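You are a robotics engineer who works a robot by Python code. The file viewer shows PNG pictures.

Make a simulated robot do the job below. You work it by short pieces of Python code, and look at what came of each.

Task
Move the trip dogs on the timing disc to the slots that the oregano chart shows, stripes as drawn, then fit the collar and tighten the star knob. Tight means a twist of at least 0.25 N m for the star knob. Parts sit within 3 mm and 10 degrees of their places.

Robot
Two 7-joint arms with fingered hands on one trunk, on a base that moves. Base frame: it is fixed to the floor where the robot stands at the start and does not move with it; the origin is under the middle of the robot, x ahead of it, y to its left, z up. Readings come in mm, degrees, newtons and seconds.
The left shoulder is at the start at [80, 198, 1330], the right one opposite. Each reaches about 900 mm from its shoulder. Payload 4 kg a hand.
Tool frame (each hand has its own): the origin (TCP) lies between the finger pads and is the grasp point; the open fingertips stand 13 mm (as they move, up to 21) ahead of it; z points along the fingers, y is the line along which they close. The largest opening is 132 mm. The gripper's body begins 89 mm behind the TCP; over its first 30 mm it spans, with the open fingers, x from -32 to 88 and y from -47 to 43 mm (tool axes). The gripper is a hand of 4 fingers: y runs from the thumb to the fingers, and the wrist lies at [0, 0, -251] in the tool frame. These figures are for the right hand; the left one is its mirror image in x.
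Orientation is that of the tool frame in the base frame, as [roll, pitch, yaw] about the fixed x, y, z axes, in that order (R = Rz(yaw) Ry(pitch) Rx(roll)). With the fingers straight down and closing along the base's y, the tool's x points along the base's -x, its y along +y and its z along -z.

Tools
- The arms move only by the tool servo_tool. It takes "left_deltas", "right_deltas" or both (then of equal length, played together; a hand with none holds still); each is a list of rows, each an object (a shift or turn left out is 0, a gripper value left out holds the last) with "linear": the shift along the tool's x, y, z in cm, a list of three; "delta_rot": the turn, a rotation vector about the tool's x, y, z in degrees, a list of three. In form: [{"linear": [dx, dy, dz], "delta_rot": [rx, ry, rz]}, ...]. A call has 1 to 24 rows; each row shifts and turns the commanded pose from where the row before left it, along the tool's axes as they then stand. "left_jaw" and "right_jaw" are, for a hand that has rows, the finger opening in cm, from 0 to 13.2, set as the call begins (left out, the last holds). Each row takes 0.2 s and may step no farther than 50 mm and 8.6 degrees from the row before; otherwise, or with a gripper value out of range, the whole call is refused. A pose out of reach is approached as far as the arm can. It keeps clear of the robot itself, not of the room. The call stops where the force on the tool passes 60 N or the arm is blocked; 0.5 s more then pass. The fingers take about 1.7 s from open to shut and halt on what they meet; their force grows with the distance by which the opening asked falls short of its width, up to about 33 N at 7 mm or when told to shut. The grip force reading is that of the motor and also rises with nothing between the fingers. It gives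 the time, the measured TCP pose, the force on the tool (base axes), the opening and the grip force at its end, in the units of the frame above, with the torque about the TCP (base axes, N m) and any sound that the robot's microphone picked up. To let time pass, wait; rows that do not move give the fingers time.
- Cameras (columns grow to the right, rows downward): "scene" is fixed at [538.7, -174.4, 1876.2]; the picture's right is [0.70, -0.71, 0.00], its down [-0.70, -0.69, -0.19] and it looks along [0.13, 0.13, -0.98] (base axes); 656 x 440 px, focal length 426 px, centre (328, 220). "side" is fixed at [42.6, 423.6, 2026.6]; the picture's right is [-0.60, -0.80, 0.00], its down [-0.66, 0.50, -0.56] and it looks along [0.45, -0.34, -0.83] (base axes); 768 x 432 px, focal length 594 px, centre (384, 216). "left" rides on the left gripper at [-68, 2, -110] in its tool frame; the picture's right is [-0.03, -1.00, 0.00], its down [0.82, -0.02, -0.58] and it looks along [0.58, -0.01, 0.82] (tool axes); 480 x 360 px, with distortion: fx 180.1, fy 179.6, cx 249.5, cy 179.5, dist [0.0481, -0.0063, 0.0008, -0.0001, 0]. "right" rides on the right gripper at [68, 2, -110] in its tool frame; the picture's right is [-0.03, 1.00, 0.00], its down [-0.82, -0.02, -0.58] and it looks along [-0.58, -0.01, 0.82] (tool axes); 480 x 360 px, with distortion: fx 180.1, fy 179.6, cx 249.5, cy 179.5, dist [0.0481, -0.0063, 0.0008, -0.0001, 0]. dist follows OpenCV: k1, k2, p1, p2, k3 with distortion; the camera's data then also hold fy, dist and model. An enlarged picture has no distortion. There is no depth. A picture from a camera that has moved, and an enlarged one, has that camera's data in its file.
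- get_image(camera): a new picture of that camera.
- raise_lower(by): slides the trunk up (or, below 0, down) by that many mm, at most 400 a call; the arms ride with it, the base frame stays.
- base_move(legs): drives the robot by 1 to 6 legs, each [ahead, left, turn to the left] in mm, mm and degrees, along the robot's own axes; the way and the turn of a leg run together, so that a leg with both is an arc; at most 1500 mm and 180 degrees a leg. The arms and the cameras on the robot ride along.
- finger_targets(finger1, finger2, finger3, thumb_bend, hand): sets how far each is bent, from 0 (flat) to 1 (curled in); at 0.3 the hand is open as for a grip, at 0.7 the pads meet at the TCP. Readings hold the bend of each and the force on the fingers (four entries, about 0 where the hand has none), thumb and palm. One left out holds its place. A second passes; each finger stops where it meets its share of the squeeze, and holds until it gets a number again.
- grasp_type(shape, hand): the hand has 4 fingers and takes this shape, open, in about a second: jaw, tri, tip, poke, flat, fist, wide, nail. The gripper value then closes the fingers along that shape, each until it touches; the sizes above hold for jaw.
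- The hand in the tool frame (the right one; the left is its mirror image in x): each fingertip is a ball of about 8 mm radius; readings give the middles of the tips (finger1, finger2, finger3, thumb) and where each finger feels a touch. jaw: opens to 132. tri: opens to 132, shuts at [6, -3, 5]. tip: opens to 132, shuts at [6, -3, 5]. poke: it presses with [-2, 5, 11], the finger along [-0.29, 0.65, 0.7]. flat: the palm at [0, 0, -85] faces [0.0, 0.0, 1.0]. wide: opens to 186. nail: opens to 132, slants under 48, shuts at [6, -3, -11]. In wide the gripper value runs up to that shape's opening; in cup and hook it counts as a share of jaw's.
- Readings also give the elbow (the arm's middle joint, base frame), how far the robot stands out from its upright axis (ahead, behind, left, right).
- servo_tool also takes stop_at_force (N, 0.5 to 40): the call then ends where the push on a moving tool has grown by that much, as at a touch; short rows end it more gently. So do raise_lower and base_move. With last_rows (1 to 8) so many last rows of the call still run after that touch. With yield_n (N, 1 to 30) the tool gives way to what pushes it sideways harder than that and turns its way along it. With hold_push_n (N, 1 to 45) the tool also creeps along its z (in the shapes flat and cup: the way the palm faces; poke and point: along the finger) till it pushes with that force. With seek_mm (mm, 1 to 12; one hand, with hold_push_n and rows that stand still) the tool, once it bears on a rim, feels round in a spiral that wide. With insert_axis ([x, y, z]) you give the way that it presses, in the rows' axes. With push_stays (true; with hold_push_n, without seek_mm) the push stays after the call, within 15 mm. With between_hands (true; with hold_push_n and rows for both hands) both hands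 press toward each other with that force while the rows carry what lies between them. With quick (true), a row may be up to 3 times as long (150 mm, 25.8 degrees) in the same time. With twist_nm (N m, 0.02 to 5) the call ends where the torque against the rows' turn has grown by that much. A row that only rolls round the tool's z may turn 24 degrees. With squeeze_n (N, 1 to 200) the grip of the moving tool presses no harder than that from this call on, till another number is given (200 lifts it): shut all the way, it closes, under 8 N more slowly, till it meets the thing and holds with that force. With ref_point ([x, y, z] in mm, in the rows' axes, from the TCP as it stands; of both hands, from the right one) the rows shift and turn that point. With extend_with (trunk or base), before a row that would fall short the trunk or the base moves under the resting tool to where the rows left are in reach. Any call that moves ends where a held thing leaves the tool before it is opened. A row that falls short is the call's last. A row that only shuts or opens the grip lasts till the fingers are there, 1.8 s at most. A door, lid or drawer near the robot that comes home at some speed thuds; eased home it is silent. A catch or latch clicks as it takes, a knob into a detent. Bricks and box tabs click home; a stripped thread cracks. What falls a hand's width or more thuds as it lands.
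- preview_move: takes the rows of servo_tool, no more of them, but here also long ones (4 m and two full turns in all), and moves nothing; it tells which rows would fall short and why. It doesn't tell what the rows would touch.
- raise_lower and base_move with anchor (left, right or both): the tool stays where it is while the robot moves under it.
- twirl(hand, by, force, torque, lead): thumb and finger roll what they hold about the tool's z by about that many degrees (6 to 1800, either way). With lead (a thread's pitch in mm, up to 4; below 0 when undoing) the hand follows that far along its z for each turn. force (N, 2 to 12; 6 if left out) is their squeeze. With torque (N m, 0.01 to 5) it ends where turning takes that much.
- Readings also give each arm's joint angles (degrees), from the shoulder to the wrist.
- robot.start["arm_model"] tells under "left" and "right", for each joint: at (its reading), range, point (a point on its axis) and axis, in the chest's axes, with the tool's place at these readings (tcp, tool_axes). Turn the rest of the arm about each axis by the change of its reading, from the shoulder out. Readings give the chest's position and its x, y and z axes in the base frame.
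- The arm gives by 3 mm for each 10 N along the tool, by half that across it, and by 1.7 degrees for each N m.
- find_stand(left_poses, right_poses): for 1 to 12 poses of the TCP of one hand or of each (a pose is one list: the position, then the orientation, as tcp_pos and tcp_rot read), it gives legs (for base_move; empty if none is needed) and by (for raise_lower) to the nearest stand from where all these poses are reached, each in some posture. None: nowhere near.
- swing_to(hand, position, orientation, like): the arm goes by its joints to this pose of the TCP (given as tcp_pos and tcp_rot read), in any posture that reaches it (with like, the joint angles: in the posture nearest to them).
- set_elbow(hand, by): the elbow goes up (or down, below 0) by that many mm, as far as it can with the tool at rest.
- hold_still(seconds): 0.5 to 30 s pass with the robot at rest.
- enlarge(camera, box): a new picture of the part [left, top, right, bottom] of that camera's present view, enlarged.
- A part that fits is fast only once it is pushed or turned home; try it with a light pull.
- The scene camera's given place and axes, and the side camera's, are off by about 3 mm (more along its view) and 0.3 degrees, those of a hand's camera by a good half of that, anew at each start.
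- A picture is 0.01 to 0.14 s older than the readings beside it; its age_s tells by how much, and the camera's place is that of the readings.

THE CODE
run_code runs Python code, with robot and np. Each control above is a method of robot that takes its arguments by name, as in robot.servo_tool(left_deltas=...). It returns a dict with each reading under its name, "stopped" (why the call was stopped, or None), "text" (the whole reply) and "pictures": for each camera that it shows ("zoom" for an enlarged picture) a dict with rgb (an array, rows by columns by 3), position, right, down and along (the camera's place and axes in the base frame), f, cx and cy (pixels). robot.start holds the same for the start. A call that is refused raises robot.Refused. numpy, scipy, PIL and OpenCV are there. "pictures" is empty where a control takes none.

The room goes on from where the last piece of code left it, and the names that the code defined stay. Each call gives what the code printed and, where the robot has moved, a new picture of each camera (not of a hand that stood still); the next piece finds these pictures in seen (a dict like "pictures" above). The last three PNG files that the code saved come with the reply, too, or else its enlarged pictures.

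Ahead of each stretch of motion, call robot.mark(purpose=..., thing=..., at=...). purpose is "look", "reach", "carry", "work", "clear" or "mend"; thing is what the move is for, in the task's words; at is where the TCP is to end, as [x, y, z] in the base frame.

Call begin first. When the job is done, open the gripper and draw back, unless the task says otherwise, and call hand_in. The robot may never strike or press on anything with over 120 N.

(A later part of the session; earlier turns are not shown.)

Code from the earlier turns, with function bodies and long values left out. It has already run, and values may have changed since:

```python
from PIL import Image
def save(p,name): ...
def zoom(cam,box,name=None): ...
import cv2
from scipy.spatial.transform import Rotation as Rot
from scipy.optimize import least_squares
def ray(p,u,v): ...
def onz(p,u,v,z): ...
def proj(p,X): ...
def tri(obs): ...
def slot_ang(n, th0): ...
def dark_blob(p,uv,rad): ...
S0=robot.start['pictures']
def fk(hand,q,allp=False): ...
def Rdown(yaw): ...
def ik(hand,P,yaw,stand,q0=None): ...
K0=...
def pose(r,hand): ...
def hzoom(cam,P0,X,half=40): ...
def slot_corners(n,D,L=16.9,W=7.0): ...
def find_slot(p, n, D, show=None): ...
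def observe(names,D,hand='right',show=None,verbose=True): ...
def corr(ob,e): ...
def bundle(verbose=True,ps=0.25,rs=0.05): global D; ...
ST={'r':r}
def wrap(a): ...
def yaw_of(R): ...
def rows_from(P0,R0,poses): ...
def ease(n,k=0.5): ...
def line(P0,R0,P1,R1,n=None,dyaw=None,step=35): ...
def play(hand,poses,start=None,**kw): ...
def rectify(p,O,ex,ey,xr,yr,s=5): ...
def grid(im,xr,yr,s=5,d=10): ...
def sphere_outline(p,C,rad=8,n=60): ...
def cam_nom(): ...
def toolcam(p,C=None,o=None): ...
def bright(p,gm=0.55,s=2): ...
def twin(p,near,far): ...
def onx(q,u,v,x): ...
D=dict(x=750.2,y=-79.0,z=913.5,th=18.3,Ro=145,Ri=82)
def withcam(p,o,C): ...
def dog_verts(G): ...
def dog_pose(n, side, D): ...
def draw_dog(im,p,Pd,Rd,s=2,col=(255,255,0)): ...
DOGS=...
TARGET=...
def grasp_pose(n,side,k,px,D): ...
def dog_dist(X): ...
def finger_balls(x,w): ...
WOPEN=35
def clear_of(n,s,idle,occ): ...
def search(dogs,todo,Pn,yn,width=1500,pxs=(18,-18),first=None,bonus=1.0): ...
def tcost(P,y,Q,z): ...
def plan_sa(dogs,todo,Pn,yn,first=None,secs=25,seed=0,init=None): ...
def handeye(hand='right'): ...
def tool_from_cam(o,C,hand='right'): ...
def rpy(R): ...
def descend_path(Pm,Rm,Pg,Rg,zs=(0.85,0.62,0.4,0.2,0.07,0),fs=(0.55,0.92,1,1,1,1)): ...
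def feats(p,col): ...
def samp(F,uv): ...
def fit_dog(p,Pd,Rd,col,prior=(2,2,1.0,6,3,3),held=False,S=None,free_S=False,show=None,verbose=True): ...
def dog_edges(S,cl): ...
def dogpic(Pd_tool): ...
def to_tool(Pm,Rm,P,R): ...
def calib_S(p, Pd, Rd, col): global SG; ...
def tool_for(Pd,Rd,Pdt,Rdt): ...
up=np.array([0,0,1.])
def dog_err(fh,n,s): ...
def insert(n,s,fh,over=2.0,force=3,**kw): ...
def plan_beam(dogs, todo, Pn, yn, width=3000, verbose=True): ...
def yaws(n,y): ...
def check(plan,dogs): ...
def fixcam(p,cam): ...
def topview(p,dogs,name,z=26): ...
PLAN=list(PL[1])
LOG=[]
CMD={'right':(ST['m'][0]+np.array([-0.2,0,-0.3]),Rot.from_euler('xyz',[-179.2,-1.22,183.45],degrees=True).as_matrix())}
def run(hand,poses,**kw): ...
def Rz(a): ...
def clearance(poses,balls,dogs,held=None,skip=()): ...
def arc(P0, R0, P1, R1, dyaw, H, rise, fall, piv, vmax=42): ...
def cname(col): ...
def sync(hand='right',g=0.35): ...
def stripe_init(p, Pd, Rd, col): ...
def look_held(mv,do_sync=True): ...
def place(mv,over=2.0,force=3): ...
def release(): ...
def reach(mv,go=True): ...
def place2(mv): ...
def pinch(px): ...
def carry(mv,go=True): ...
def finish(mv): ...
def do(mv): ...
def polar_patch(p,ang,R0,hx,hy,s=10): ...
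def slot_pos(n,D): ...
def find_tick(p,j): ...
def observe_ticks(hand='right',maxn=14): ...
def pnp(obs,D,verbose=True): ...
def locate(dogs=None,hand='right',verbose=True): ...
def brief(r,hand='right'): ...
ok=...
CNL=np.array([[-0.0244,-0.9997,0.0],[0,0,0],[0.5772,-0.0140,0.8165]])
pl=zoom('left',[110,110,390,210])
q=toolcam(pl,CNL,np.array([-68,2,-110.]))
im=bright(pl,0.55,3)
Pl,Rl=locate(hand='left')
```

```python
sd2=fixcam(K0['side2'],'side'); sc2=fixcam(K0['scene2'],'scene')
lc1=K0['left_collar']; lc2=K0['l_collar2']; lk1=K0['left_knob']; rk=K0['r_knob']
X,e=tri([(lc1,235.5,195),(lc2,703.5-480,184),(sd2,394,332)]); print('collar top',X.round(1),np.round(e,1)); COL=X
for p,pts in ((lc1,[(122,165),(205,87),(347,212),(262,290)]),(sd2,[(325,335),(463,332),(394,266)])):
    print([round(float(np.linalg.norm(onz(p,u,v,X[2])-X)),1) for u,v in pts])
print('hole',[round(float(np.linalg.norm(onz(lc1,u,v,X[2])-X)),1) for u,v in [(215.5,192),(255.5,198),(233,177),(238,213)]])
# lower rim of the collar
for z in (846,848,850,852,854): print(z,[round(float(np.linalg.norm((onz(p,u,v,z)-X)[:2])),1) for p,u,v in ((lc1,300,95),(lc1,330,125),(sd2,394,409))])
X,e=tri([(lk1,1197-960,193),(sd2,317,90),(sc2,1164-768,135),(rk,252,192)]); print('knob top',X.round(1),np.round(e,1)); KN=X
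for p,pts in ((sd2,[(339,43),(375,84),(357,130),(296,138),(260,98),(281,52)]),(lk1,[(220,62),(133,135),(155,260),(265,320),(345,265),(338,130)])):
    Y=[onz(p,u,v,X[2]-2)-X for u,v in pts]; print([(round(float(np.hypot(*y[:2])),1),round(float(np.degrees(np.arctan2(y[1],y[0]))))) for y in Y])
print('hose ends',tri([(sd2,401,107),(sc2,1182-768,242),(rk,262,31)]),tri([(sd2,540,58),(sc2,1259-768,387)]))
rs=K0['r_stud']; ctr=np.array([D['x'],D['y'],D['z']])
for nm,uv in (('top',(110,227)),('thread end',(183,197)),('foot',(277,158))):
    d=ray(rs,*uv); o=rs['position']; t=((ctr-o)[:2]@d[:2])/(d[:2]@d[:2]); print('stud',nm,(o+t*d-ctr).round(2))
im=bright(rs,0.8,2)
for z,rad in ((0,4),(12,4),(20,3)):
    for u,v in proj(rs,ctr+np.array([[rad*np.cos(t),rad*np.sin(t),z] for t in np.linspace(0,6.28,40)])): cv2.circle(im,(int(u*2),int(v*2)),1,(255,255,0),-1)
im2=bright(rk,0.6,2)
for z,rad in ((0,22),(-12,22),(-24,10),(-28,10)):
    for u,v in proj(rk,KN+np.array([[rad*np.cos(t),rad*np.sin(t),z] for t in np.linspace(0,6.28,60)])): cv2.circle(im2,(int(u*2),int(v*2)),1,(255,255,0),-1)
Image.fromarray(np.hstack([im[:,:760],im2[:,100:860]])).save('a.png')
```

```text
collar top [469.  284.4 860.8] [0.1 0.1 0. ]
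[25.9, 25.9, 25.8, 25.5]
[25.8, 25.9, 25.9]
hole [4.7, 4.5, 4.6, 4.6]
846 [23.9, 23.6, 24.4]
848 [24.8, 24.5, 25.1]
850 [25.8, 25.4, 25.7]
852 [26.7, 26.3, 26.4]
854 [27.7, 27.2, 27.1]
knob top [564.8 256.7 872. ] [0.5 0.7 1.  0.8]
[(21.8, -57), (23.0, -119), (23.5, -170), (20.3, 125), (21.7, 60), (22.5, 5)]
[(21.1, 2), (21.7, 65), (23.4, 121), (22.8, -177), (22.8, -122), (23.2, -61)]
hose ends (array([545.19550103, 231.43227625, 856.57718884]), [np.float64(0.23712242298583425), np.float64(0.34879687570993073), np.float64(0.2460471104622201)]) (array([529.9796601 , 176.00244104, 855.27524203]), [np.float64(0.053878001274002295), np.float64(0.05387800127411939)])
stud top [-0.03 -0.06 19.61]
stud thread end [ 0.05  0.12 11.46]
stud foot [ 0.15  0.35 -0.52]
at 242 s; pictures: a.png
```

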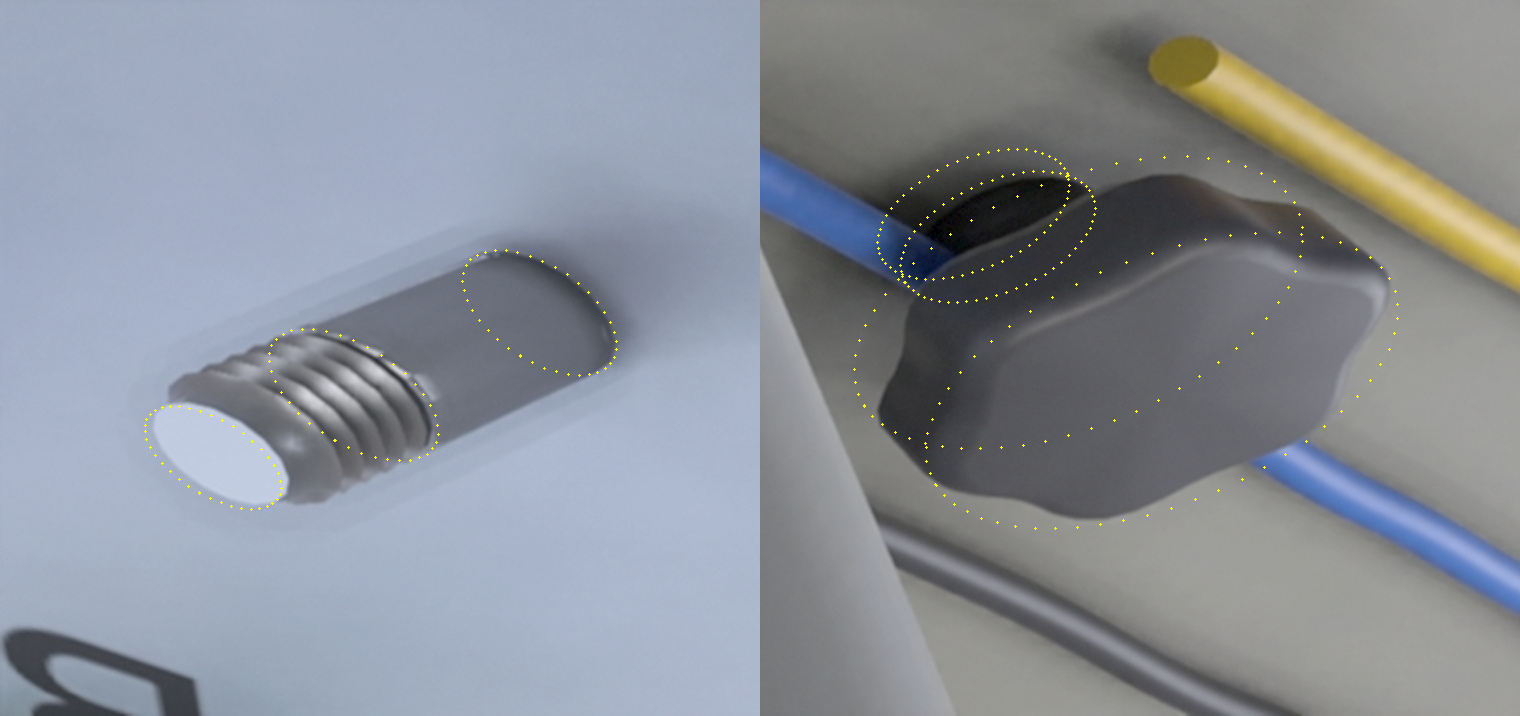

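```python
P0,R0=CMD['right']; P1=np.array([728,-322,995.]); R1=Rdown(262)
poses=[(P0+up*8,R0),(P0+up*22,R0)]+[(P+up*8*np.sin(np.pi*(i+1)/9),R) for i,(P,R) in enumerate(line(P0+up*36,R0,P1,R1,n=9))]
balls=np.vstack([finger_balls(18,WOPEN),finger_balls(-18,WOPEN)])
print(clearance([(P0,R0)]+poses,balls,DOGS),robot.preview_move(right_deltas=rows_from(P0,R0,poses))['text'][:80])
release()
robot.mark(purpose='clear',thing='trip dog in slot 2',at=P1.tolist())
r=run('right',poses)
locate(); sync()
pt=fixcam(zoom('scene',[280,130,445,290]),'scene'); topview(pt,TARGET,'a.png')
```

```text
(5.059249642706533, '2') every row is in reach
right fingertips at the last pose, as now bent (base frame
released, opening 37.0 None
   t 247.1 stop - pos [726.7, -322.1, 996.3] F [0.5, 0.5, -0.7] w 37.0
   pnp 1 7 9 B D F J K M | corr [ 0.  -0.3  0.4] sd [0.31 0.22 0.47] res 2.4
   measured - commanded [-0.5   0.15  0.47] [0.04 0.11 0.04]
at 247 s; pictures: scene, right, side, a.png
```

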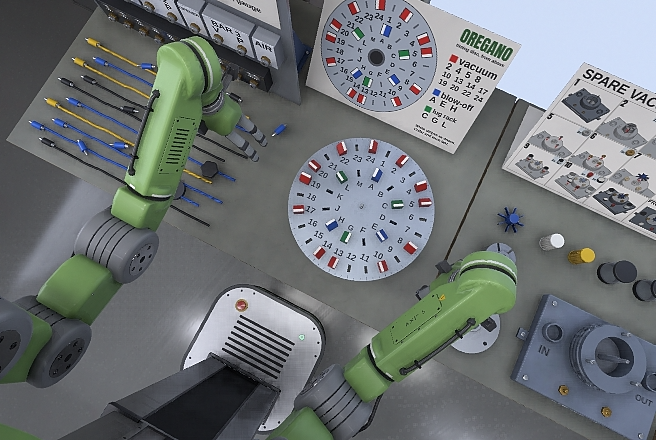

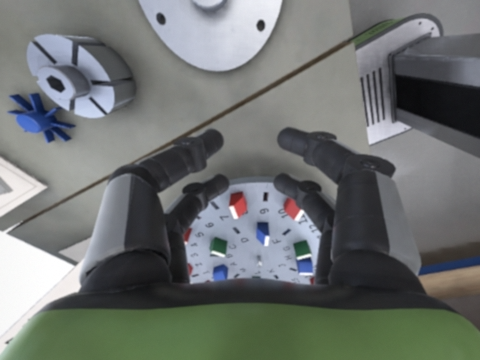

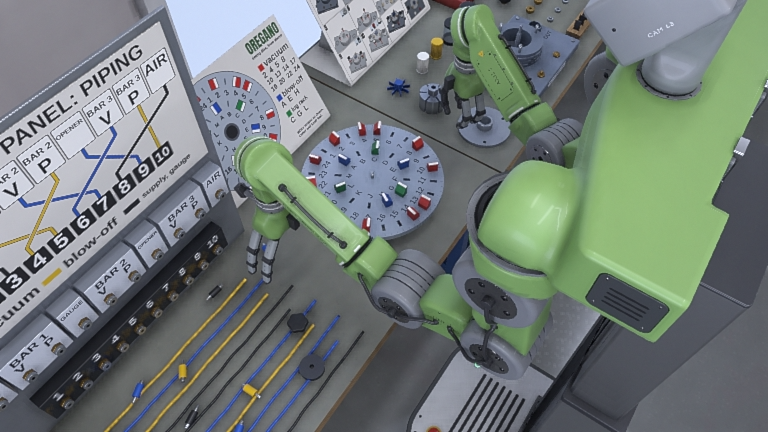

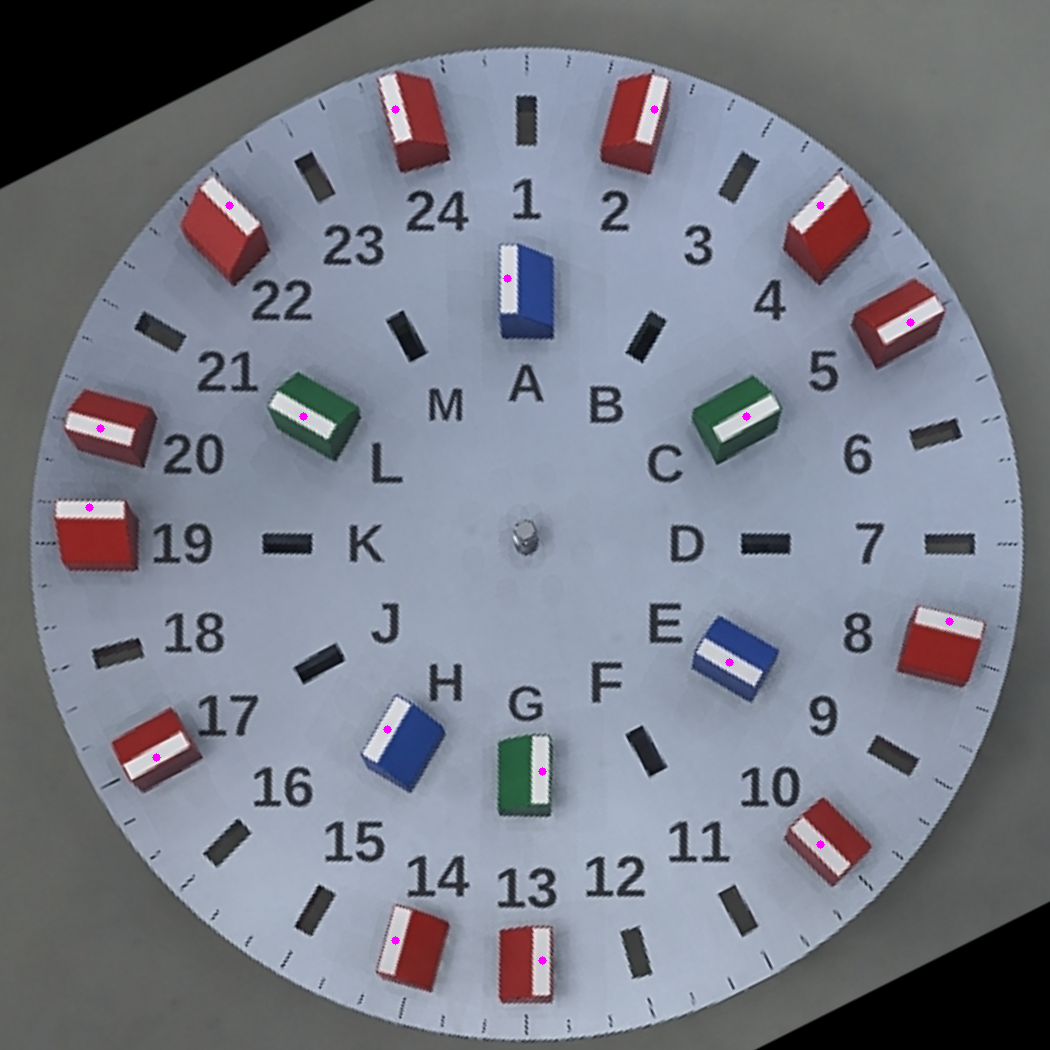

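```python
CMD['left']=(np.array([638.4,214.5,1041.4]),Rdown(198.12))
P0,R0=CMD['left']; ZB=849.2
P1=np.array([COL[0],COL[1],ZB+13.7+19]); R1=Rdown(262)
n=10; s_=ease(n); poses=[]
for i,s in enumerate(s_):
    h=min(1,s*1.12); h=1-(1-h)**1.15
    P=P0+(P1-P0)*np.array([h,h,s]); poses.append((P,Rz(64*(i+1)/n-0.12*(i+1)/n)@R0))
rows=rows_from(P0,R0,poses); print(max(np.linalg.norm(x['linear']) for x in rows),robot.preview_move(left_deltas=rows)['text'][:200])
robot.mark(purpose='reach',thing='collar',at=P1.round().tolist())
r=run('left',poses,jaw=5.8); print(r['left_tcp_rot'],r['left_joint angles'],r['left_fingertips'])
def ltool(p):
    return withcam(p,*handeye('left'))
pc_=ltool(zoom('left',[195,95,305,185])); Image.fromarray(bright(pc_,0.7)).save('a.png')
```

```text
3.389560576239935 every row is in reach
left fingertips at the last pose, as now bent (base frame): [[397.0, 312.0, 878.0], [392.0, 276.0, 878.0], [538.0, 256.0, 878.0], [543.0, 292.0, 878.0]]
   t 250.1 stop - pos [467.2, 283.2, 882.4] F [-0.1, 0.7, -1.1] w 57.6
[179.9, -0.3, -98.4] [21.4, -20.4, 30.5, 95.1, 130.6, 133.5, -97.1] [[-17.7, 36.9, 5.5], [18.6, 37.3, 6.3], [17.8, -37.1, 5.5], [-17.0, -36.8, 4.7]]
at 250 s; pictures: scene, left, side, a.png
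```

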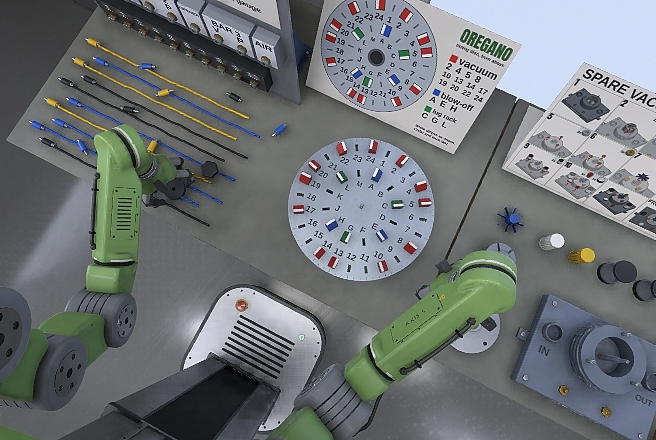

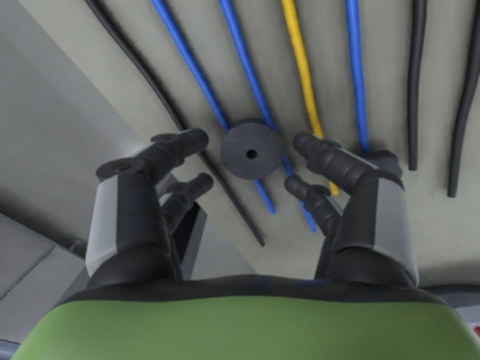

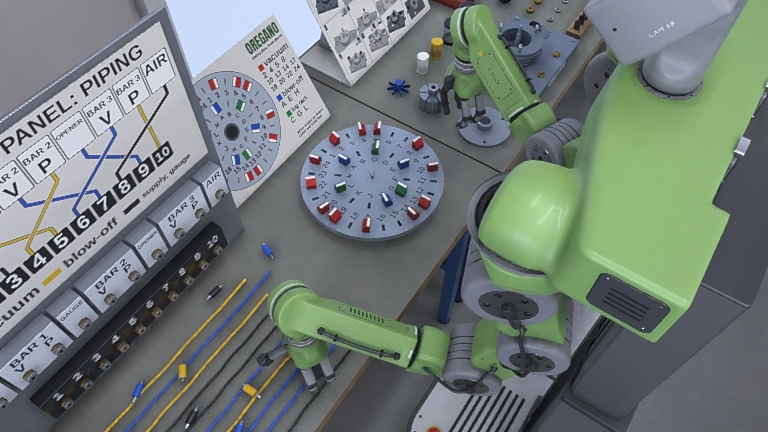

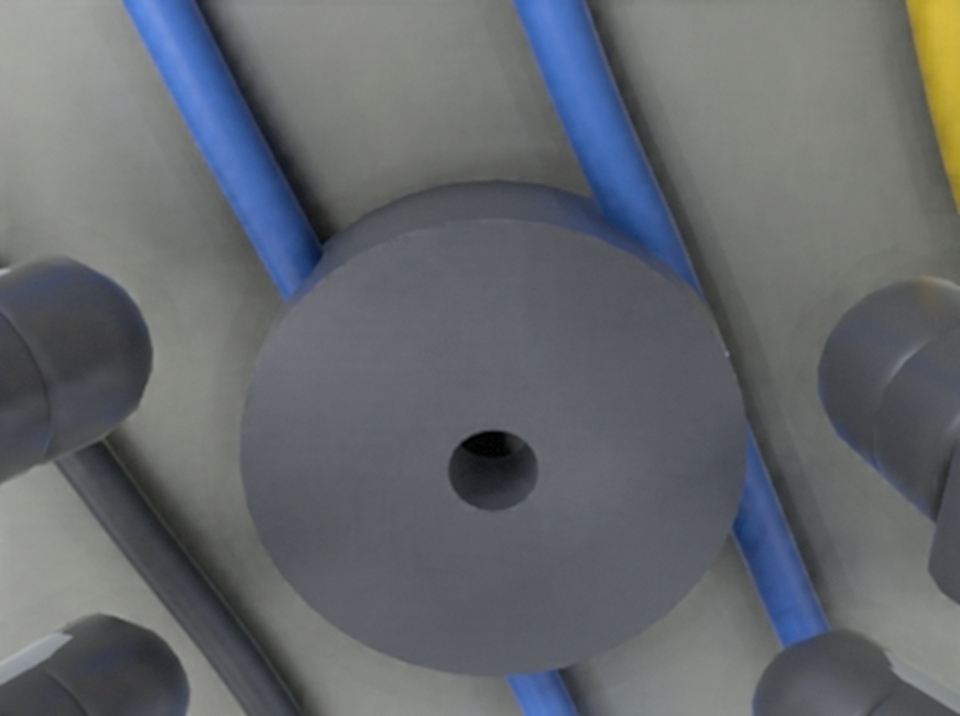

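```python
def fit_circles(p,C0,circles,tilt=0.3,show=None,free=(),rngs=(14,6,3),Rb=np.eye(3)):
    # circles: (radius, depth along the axis, from deg, to deg); C0: guess of the centre, axis = Rb's z
    g=cv2.GaussianBlur(np.asarray(p['rgb']).astype(np.float32),(0,0),1.0); q=np.zeros(5+len(free)); cs=[list(c) for c in circles]
    def pts(q,j,ang):
        c=list(circles[j])
        for k,(jj,ii) in enumerate(free):
            if jj==j: c[ii]+=q[5+k]
        R=Rb@Rot.from_rotvec(np.radians([q[3],q[4],0])).as_matrix(); a=np.radians(ang)
        return proj(p,C0+q[:3]+np.stack([c[0]*np.cos(a),c[0]*np.sin(a),0*a+c[1]],1)@R.T)
    for rng in rngs:
        M=[]
        for j,c in enumerate(circles):
            ang=np.linspace(c[2],c[3],max(8,int(abs(c[3]-c[2])/6))); uv=pts(q,j,ang); tg=pts(q,j,ang+0.5)-uv; n=np.stack([tg[:,1],-tg[:,0]],1); n/=np.linalg.norm(n,axis=1)[:,None]
            rr=min(rng,9); s=np.arange(-rr-1,rr+1.01,0.25); pr=samp(g,uv[:,None,:]+s[None,:,None]*n[:,None,:])
            gr=np.linalg.norm(pr[:,4:]-pr[:,:-4],axis=2); sc_=s[2:-2]
            for i in range(len(ang)):
                m=gr[i].argmax()
                if gr[i,m]<2.5 or m in(0,len(sc_)-1): continue
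                w=np.clip(gr[i,max(0,m-8):m+9]-0.4*gr[i,m],0,None); M.append((j,ang[i],uv[i]+n[i]*(w*sc_[max(0,m-8):m+9]).sum()/w.sum(),n[i]))
        def f(x):
            R_=[]
            for j in range(len(circles)):
                mm=[m for m in M if m[0]==j]
                if mm: R_.append(((pts(x,j,np.array([m[1] for m in mm]))-np.array([m[2] for m in mm]))*np.array([m[3] for m in mm])).sum(1)/0.5)
            return np.concatenate(R_+[x[:3]/10,x[3:5]/tilt,x[5:]/2])
        s_=least_squares(f,q,loss='cauchy' if rng<7 else 'soft_l1'); q=s_.x
    print('   circle fit: centre',(C0+q[:3]).round(2),'tilt',q[3:5].round(2),'free',q[5:].round(2),'n',len(M),'median px',(0.5*np.median(np.abs(s_.fun))).round(2))
    if show:
        im=bright(p,0.7)
        for j,c in enumerate(circles):
            for u,v in pts(q,j,np.linspace(c[2],c[3],70)): cv2.circle(im,(int(u*2+1),int(v*2+1)),1,(255,255,0),-1)
        Image.fromarray(im).save(show)
    return C0+q[:3],Rb@Rot.from_rotvec(np.radians([q[3],q[4],0])).as_matrix()
for z in (20,21,22): print(z,[onz(pc_,u/2,v/2,z).round(1) for u,v in ((240,445),(747,445),(495,674),(490,217),(493,470))])
c0=onz(pc_,493/2,470/2,21)
Cc,_=fit_circles(pc_,c0,[(26,0,-125,125),(4.6,0,0,360),(26,12,150,210)],free=[(1,0),(2,1)],show='a.png')
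Pr,Rr=pose(ST['r'],'left'); print(Pr+Rr@Cc, COL)
```

```text
20 [array([-3.2, 23.9, 20. ]), array([ -4.4, -26.4,  20. ]), array([24. , -2.3, 20. ]), array([-26.4,  -0.3,  20. ]), array([-1. , -1.3, 20. ])]
21 [array([-2.7, 24. , 21. ]), array([ -3.9, -26.7,  21. ]), array([24.7, -2.4, 21. ]), array([-26.1,  -0.3,  21. ]), array([-0.5, -1.4, 21. ])]
22 [array([-2.2, 24.2, 22. ]), array([ -3.4, -26.9,  22. ]), array([25.5, -2.4, 22. ]), array([-25.8,  -0.3,  22. ]), array([-0. , -1.4, 22. ])]
   circle fit: centre [ 0.65 -1.34 23.24] tilt [ 0.11 -0.23] free [0.  0.1] n 106 median px 0.09
[468.37329146 282.24981888 859.16528582] [469.0024251  284.36421081 860.82315819]
at 250 s; pictures: a.png
```

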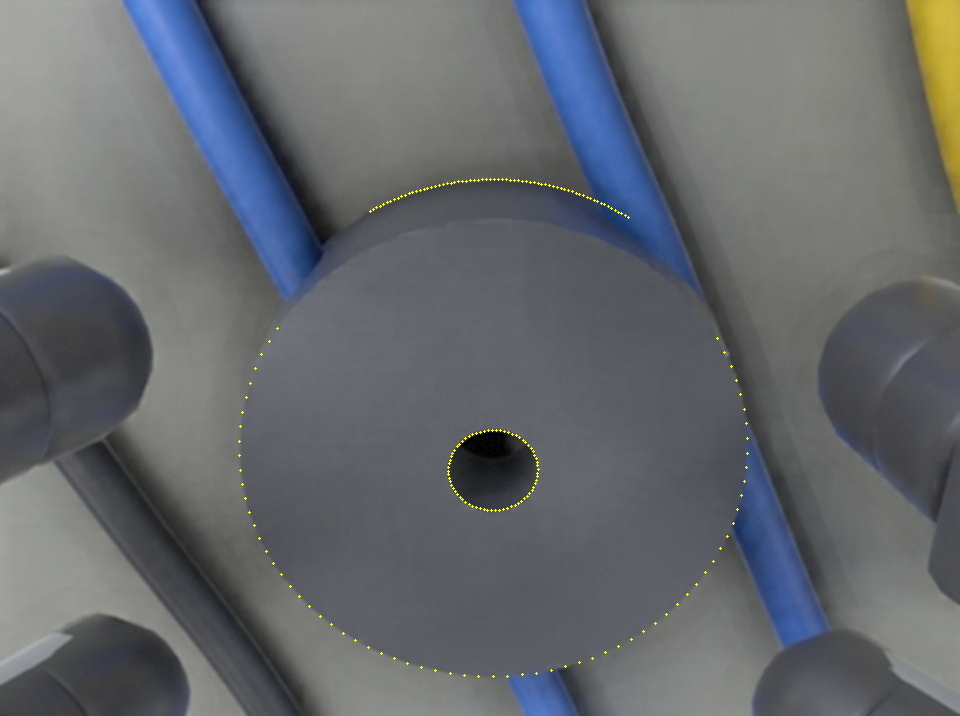

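```python
P0,R0=CMD['left']; sh=R0@np.array([Cc[0],Cc[1],0]); dz=21.0
poses=[(P0+sh*f-up*z,R0) for f,z in ((0.7,5),(1,10),(1,15),(1,19),(1,dz))]
robot.mark(purpose='reach',thing='collar',at=poses[-1][0].round().tolist())
r=run('left',poses,stop_at_force=3); print(r['left_finger forces'])
if r['stopped'] is None:
    r=robot.servo_tool(left_deltas=[{}],left_jaw=0,squeeze_n=16); ST['r']=r; brief(r,'left')
    print({k:v for k,v in r.items() if k.startswith('left') and ('finger' in k or 'touch' in k or 'grasp' in k)})
pc_=ltool(zoom('left',[195,115,305,215])); Cc2,_=fit_circles(pc_,np.array([0,0,2.2]),[(26,0,-125,125),(4.6,0,0,360),(26,12,160,200)],tilt=2,show='a.png')
```

```text
t 251.7 stop stopped in row 5 (left hand): the force on the tool changed  pos [468.8, 283.7, 865.4] F [-0.2, 0.2, -0.7] w 57.9
[0.0, 0.1, 0.0, 0.0, 0.1, 0.0]
   circle fit: centre [-0.31 -0.05  5.54] tilt [ 0.18 -0.45] free [] n 101 median px 0.1
at 252 s; pictures: scene, left, side, a.png
```

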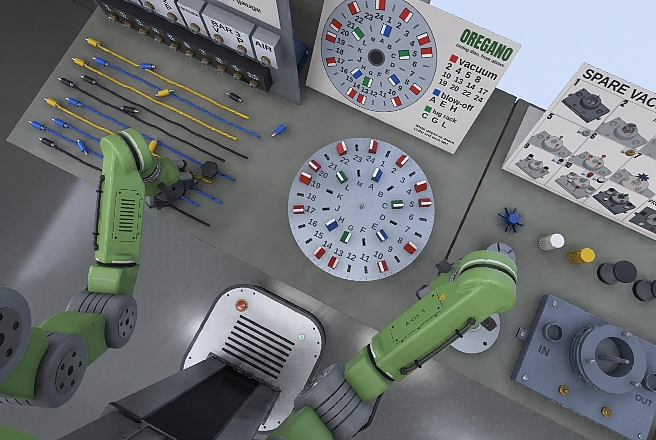

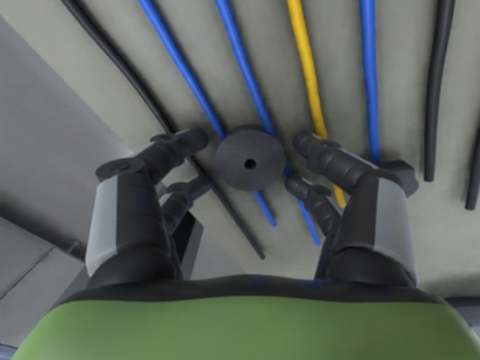

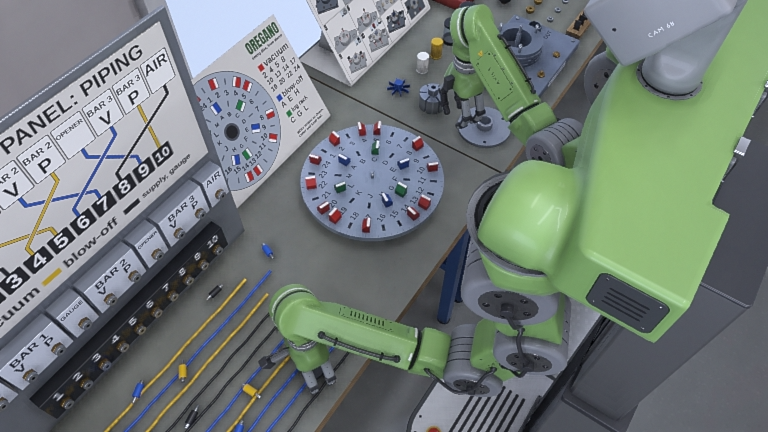

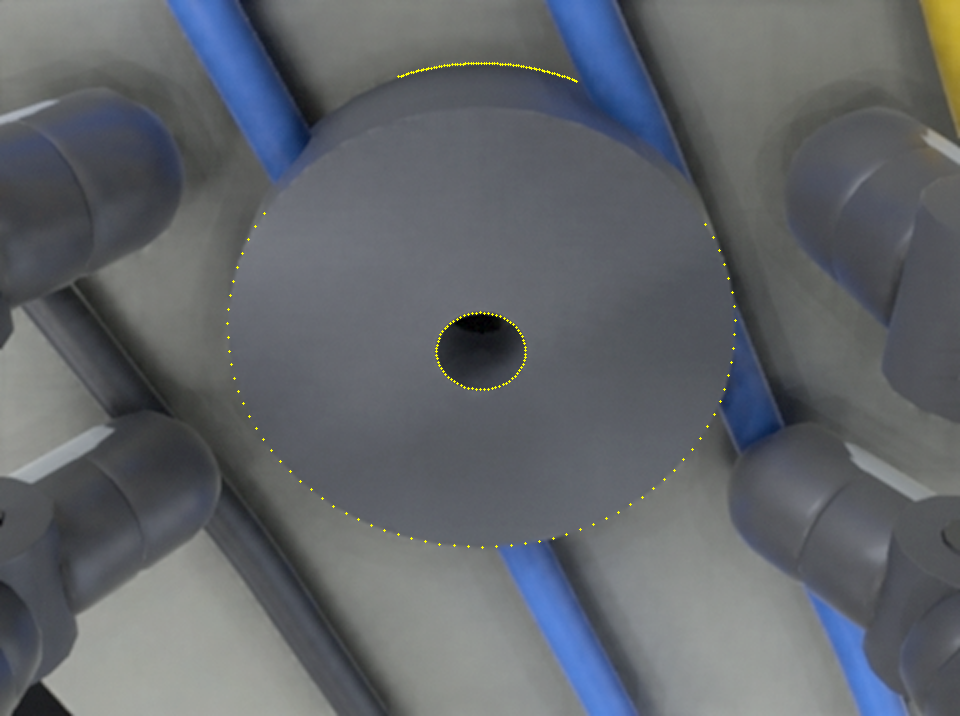

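```python
print(ST['r']['stopped']); print({k:v for k,v in ST['r'].items() if k.startswith('left')})
pw=ltool(zoom('left',[130,60,380,260])); Image.fromarray(bright(pw,0.6)).save('a.png')
u,v=proj(S0['side'],COL)[0]; ps_=zoom('side',[int(u-45),int(v-30),int(u+45),int(v+30)]); Image.fromarray(bright(ps_,0.6,1)).save('b.png')
u,v=proj(S0['scene'],COL)[0]; ps2=zoom('scene',[int(u-45),int(v-30),int(u+45),int(v+30)]); Image.fromarray(bright(ps2,0.6,1)).save('c.png')
```

```text
stopped in row 5 (left hand): the force on the tool changed by as much as was asked; the commanded pose now lies on the row's line, as far along as the tool got
{'left_tcp_pos': [468.8, 283.7, 865.4], 'left_tcp_rot': [179.9, -0.3, -98.4], 'left_force': [-0.2, 0.2, -0.7], 'left_ft_torque': [-0.03, -0.01, 0.02], 'left_width': 57.9, 'left_grasp_force': 0.2, 'left_shape': 'jaw', 'left_bend': [0.52, 0.53, 0.52, 0.52], 'left_finger forces': [0.0, 0.1, 0.0, 0.0, 0.1, 0.0], 'left_fingertips': [[-17.8, 36.7, 4.9], [18.5, 37.6, 5.1], [17.8, -37.1, 5.5], [-17.0, -36.8, 4.7]], 'left_joint angles': [21.1, -19.3, 27.6, 94.2, 133.7, 128.9, -93.8], 'left_elbow': [232.5, 89.4, 1085.9], "left joints allow a turn about the tool's z of": [80.0, -270.0]}
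at 252 s; pictures: a.png, b.png, c.png
```

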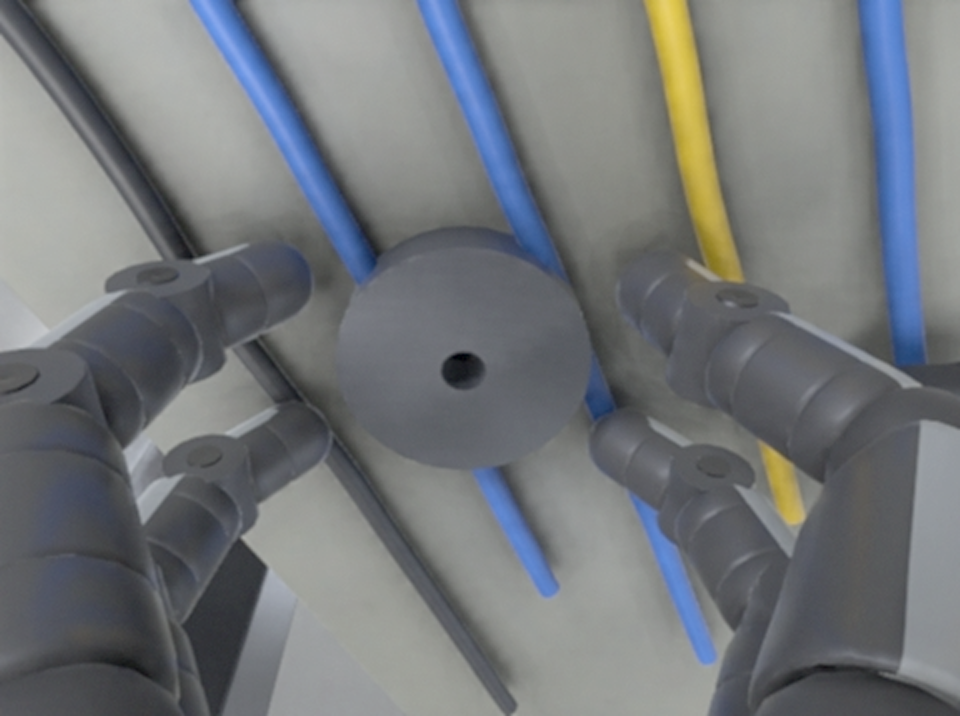

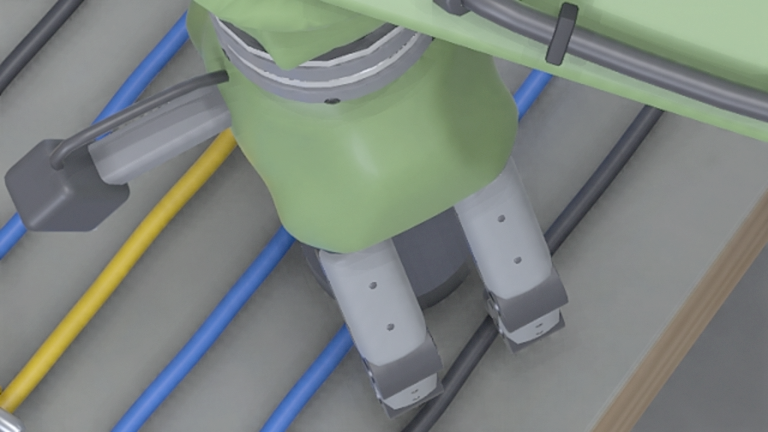

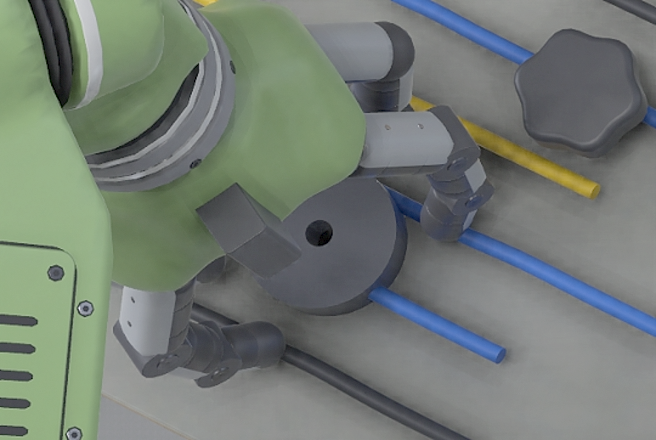

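```python
q=fixcam(ps2,'scene'); X=onz(q,319,233,COL[2]); print('collar by scene',X.round(1))
def on_cyl(p,u,v,c,rad):
    d=ray(p,u,v); o=p['position']; a=d[:2]@d[:2]; b=2*d[:2]@(o-c)[:2]; cc=(o-c)[:2]@(o-c)[:2]-rad**2; t=(-b-np.sqrt(b*b-4*a*cc))/(2*a); return o+t*d
print('hose enters wall',on_cyl(q,373,293,X,26).round(1),'lower rim',on_cyl(q,385,281,X,26).round(1),on_cyl(q,340,312,X,26).round(1))
# hose ends in the tool frame, from the left camera now and the scene camera
Pc_,Rc_=CMD['left']; Rt=Rdown(261.7); Pt=X-Rt@Cc2; print('tool by collar',Pt.round(1))
oe,Ce=handeye('left'); pwb=withcam(pw,Pt+Rt@oe,(Rt@Ce.T).T)
for nm,a,b in (('blue2',(547/2,590/2),(501,354)),('yellow',(793/2,519/2),(595,190))):
    Y,e=tri([(pwb,*a),(q,*b)]); print(nm,Y.round(1),np.round(e,1),'tool z',(Rt.T@(Y-Pt)).round(1))
for zh in (11,12.5,14.5):
    for nm,a,b,tip in (('black',(262,365),(365,490),[18,37,5]),('blue',(596,390),(650,530),[18,-37,5])):
        A=onz(pw,a[0]/2,a[1]/2,zh); B=onz(pw,b[0]/2,b[1]/2,zh); d=(B-A)/np.linalg.norm(B-A); v=np.array(tip)-A; v-=d*(v@d)
        print(zh,nm,v.round(1),np.linalg.norm(v).round(1))
print('hose width',np.linalg.norm(onz(pw,246/2,120/2,12.5)-onz(pw,281/2,103/2,12.5)))
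```

```text
collar by scene [469.4 284.1 860.8]
hose enters wall [468.1 258.2 854.8] lower rim [473.7 258.5 854.7] [455.7 262.  852.4]
tool by collar [469.3 283.8 866.4]
blue2 [484.2 211.  857. ] [0.6 0.6] tool z [ 69.9 -25.3   9.3]
yellow [545.2 230.8 858. ] [0.2 0.2] tool z [ 41.5 -82.8   8.4]
11 black [ 1.4  2.5 -6. ] 6.6
11 blue [-1. -2. -6.] 6.4
12.5 black [ 1.   1.7 -7.5] 7.8
12.5 blue [-1.  -2.1 -7.5] 7.8
14.5 black [ 0.4  0.7 -9.5] 9.5
14.5 blue [-1.  -2.1 -9.5] 9.8
hose width 6.983692311888416
at 252 s; pictures: none, as the robot has not moved
```

```python
CMD['left']=(np.array([CMD['left'][0][0],CMD['left'][0][1],881.9-17.7]),CMD['left'][1])
P0,R0=CMD['left']
r=run('left',[(P0-up*1.5,R0),(P0-up*2.5,R0)])
print({k:v for k,v in r.items() if k.startswith('left') and ('finger' in k or 'touch' in k or 'torque' in k)})
pc_=ltool(zoom('left',[195,115,305,215])); Cc2,_=fit_circles(pc_,np.array([0,0,3.5]),[(26,0,-125,125),(4.6,0,0,360),(26,12,160,200)],tilt=2,show='a.png')
```

```text
t 252.5 stop - pos [469.3, 283.6, 865.0] F [-0.7, -1.2, 5.5] w 58.0
{'left_ft_torque': [-0.03, 0.06, 0.0], 'left_finger forces': [2.3, 1.3, 2.1, 0.1, 0.0, 0.1], 'left_fingertips': [[-18.5, 38.1, 5.2], [18.5, 37.6, 5.1], [18.2, -35.5, 4.5], [-17.0, -36.8, 4.7]], 'left_touch': [[-18.6, 38.0, 14.5], [17.5, 37.6, 15.0], [18.5, -36.9, 13.4], None]}
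   circle fit: centre [-0.3   0.42  5.28] tilt [ 0.23 -0.29] free [] n 105 median px 0.09
at 253 s; pictures: scene, side, a.png
```

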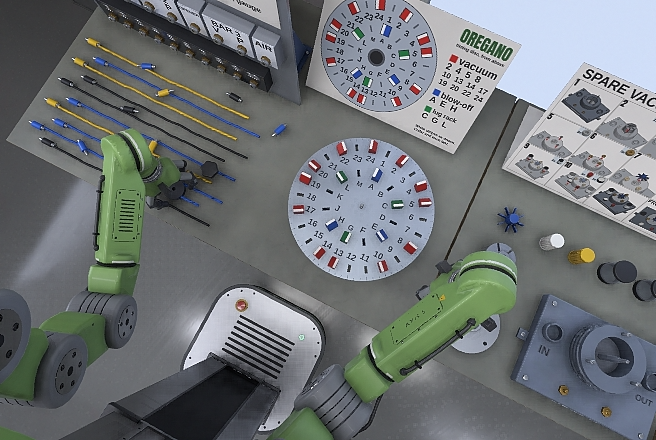

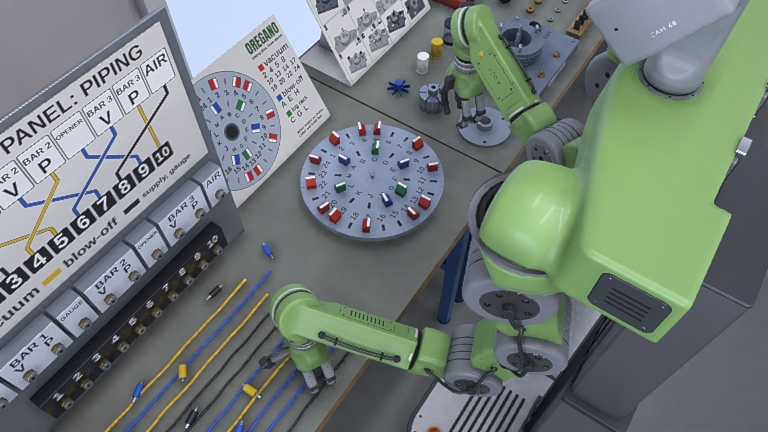

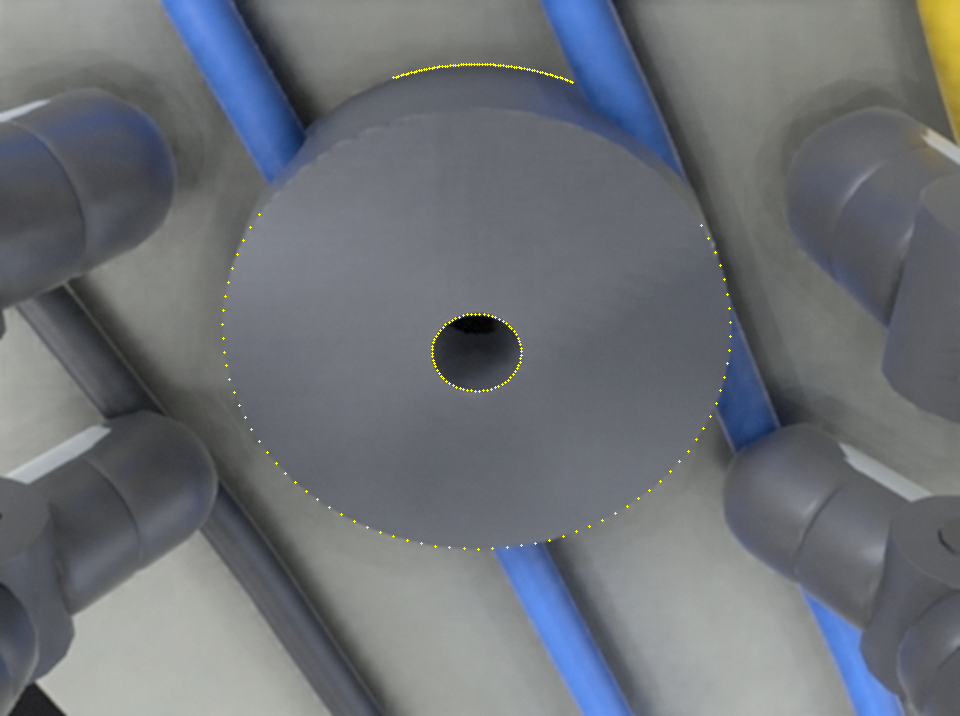

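```python
P0,R0=CMD['left']
robot.mark(purpose='reach',thing='collar',at=(P0+up*2.2).round().tolist())
r=run('left',[(P0+up*2.2,R0),(P0+up*2.2,R0)],jaw=0,squeeze_n=16)
def lf(r): print({k:v for k,v in r.items() if k.startswith('left') and ('finger' in k or 'touch' in k or 'grasp' in k or 'torque' in k)})
lf(r)
if sum(r['left_finger forces'])<16:
    r=robot.servo_tool(left_deltas=[{}],left_jaw=0,squeeze_n=16); ST['r']=r; brief(r,'left'); lf(r)
pc_=ltool(zoom('left',[195,115,305,215])); Cc2,_=fit_circles(pc_,np.array([0,0,5]),[(26,0,-125,125),(4.6,0,0,360),(26,12,160,200)],tilt=2,show='a.png')
```

```text
t 253.4 stop - pos [468.5, 283.7, 865.2] F [-0.4, 0.3, 2.1] w 39.8
{'left_ft_torque': [0.06, 0.02, 0.03], 'left_grasp_force': 0.0, 'left_finger forces': [1.4, 0.4, 0.1, 0.1, 0.8, 0.0], 'left_fingertips': [[-18.9, 29.4, 5.0], [18.1, 27.4, 6.5], [18.0, -27.9, 4.4], [-17.8, -27.7, 5.6]], 'left_touch': [[-19.0, 29.9, 15.1], [13.6, 28.4, 14.7], None, [-14.9, -21.4, 5.4]]}
   t 254.2 stop - pos [467.9, 283.2, 864.5] F [-0.5, -0.8, 0.3] w 33.6
{'left_ft_torque': [0.01, 0.03, 0.04], 'left_grasp_force': 15.7, 'left_finger forces': [13.3, 15.1, 12.1, 0.0, 14.0, 0.0], 'left_fingertips': [[-17.7, 25.4, 5.0], [18.6, 24.4, 5.2], [17.7, -22.8, 4.8], [-18.4, -22.7, 5.4]], 'left_touch': [[-14.5, 21.1, 5.6], [16.0, 19.2, 5.2], [15.1, -17.4, 3.9], [-16.0, -18.2, 5.4]]}
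   circle fit: centre [0.   1.06 4.53] tilt [ 0.36 -0.5 ] free [] n 105 median px 0.09
at 254 s; pictures: scene, left, side, a.png
```

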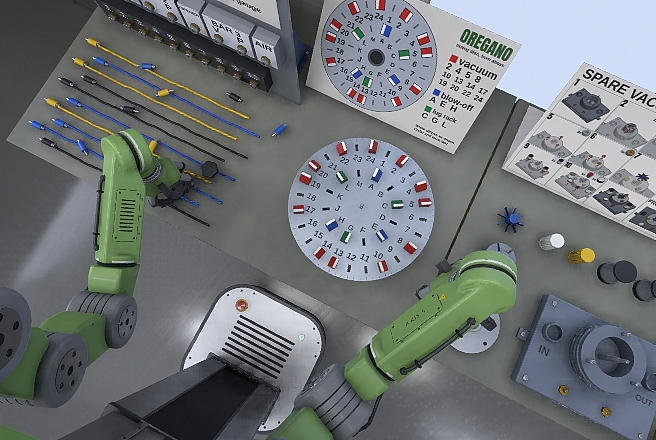

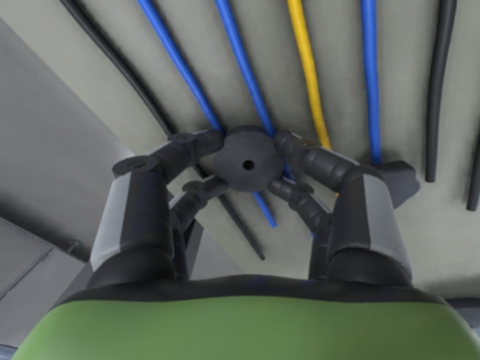

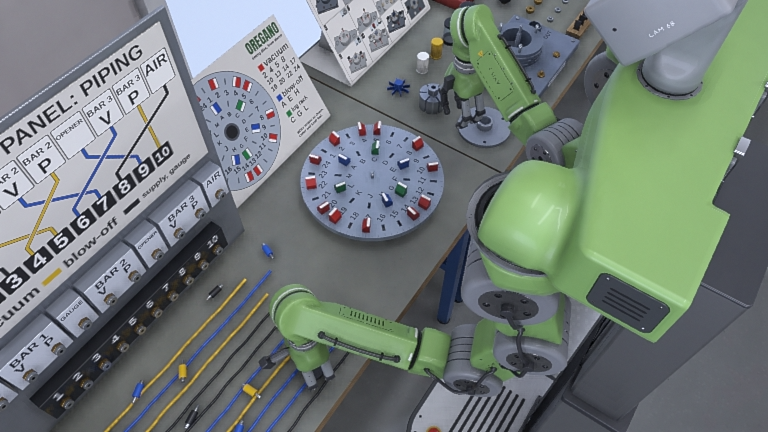

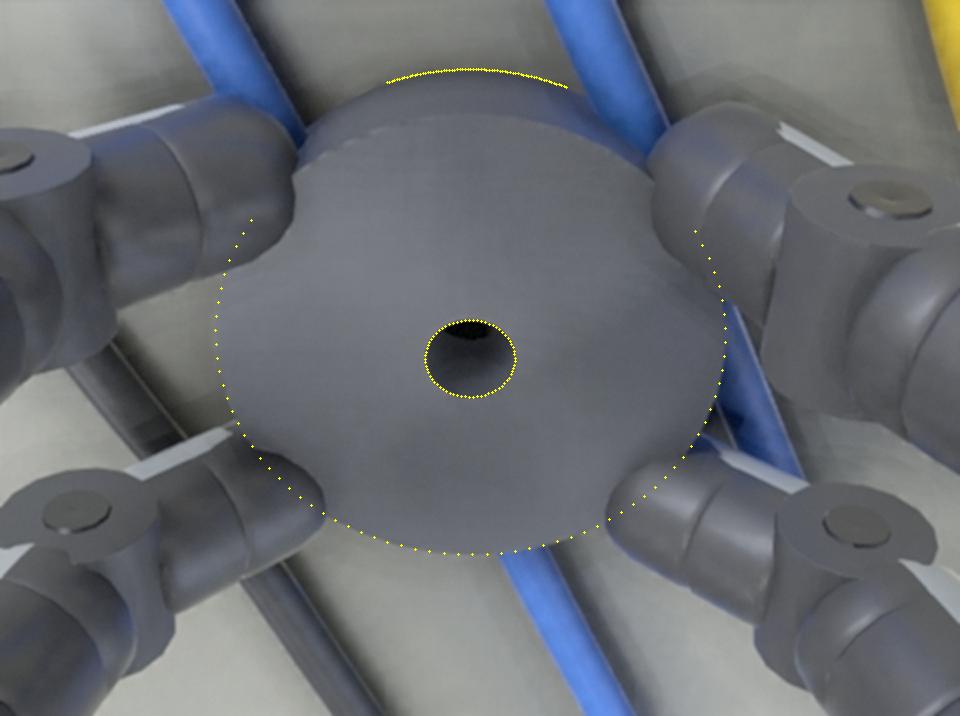

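```python
P0,R0=CMD['left']; CTR=np.array([D['x'],D['y'],D['z']])
R1=Rdown(330); P1=CTR+up*(26+16.5)-R1@np.array([0,1.0,0])
n=12; w=np.ones(n); w[0]=0.3; w[1]=0.7; w[-1]=0.35; w[-2]=0.8; u=np.cumsum(w)/w.sum(); ZT=974
poses=[(P0+up*5,R0),(P0+up*18,R0)]
rem=Rot.from_matrix((Rz(68)@R0).T@R1).as_rotvec()
for i,s in enumerate(u):
    z=[P0[2]+38,P0[2]+62,P0[2]+84,P0[2]+100][i] if i<4 else ZT
    if i==n-1: z=ZT-6
    P=P0+(P1-P0)*s; P[2]=z; poses.append((P,Rz(68*s)@R0@Rot.from_rotvec(rem*s).as_matrix()))
poses+=[(P1+up*4,R1),(P1,R1)]
rows=rows_from(P0,R0,poses); print(max(np.linalg.norm(x['linear']) for x in rows),max(np.linalg.norm(x['delta_rot']) for x in rows),robot.preview_move(left_deltas=rows)['text'][:60])
cb=np.array([[26*np.cos(t),26*np.sin(t),17,0] for t in np.linspace(0,6.28,24)]+[[0,0,17,0]])
print(clearance(poses,np.vstack([finger_balls(18,32),finger_balls(-18,32),cb]),DOGS))
```

```text
5.021385603595884 6.6995 every row is in reach
left fingertips at the last pose, as n
(0.0, 'stud')
at 254 s; pictures: scene, side
```

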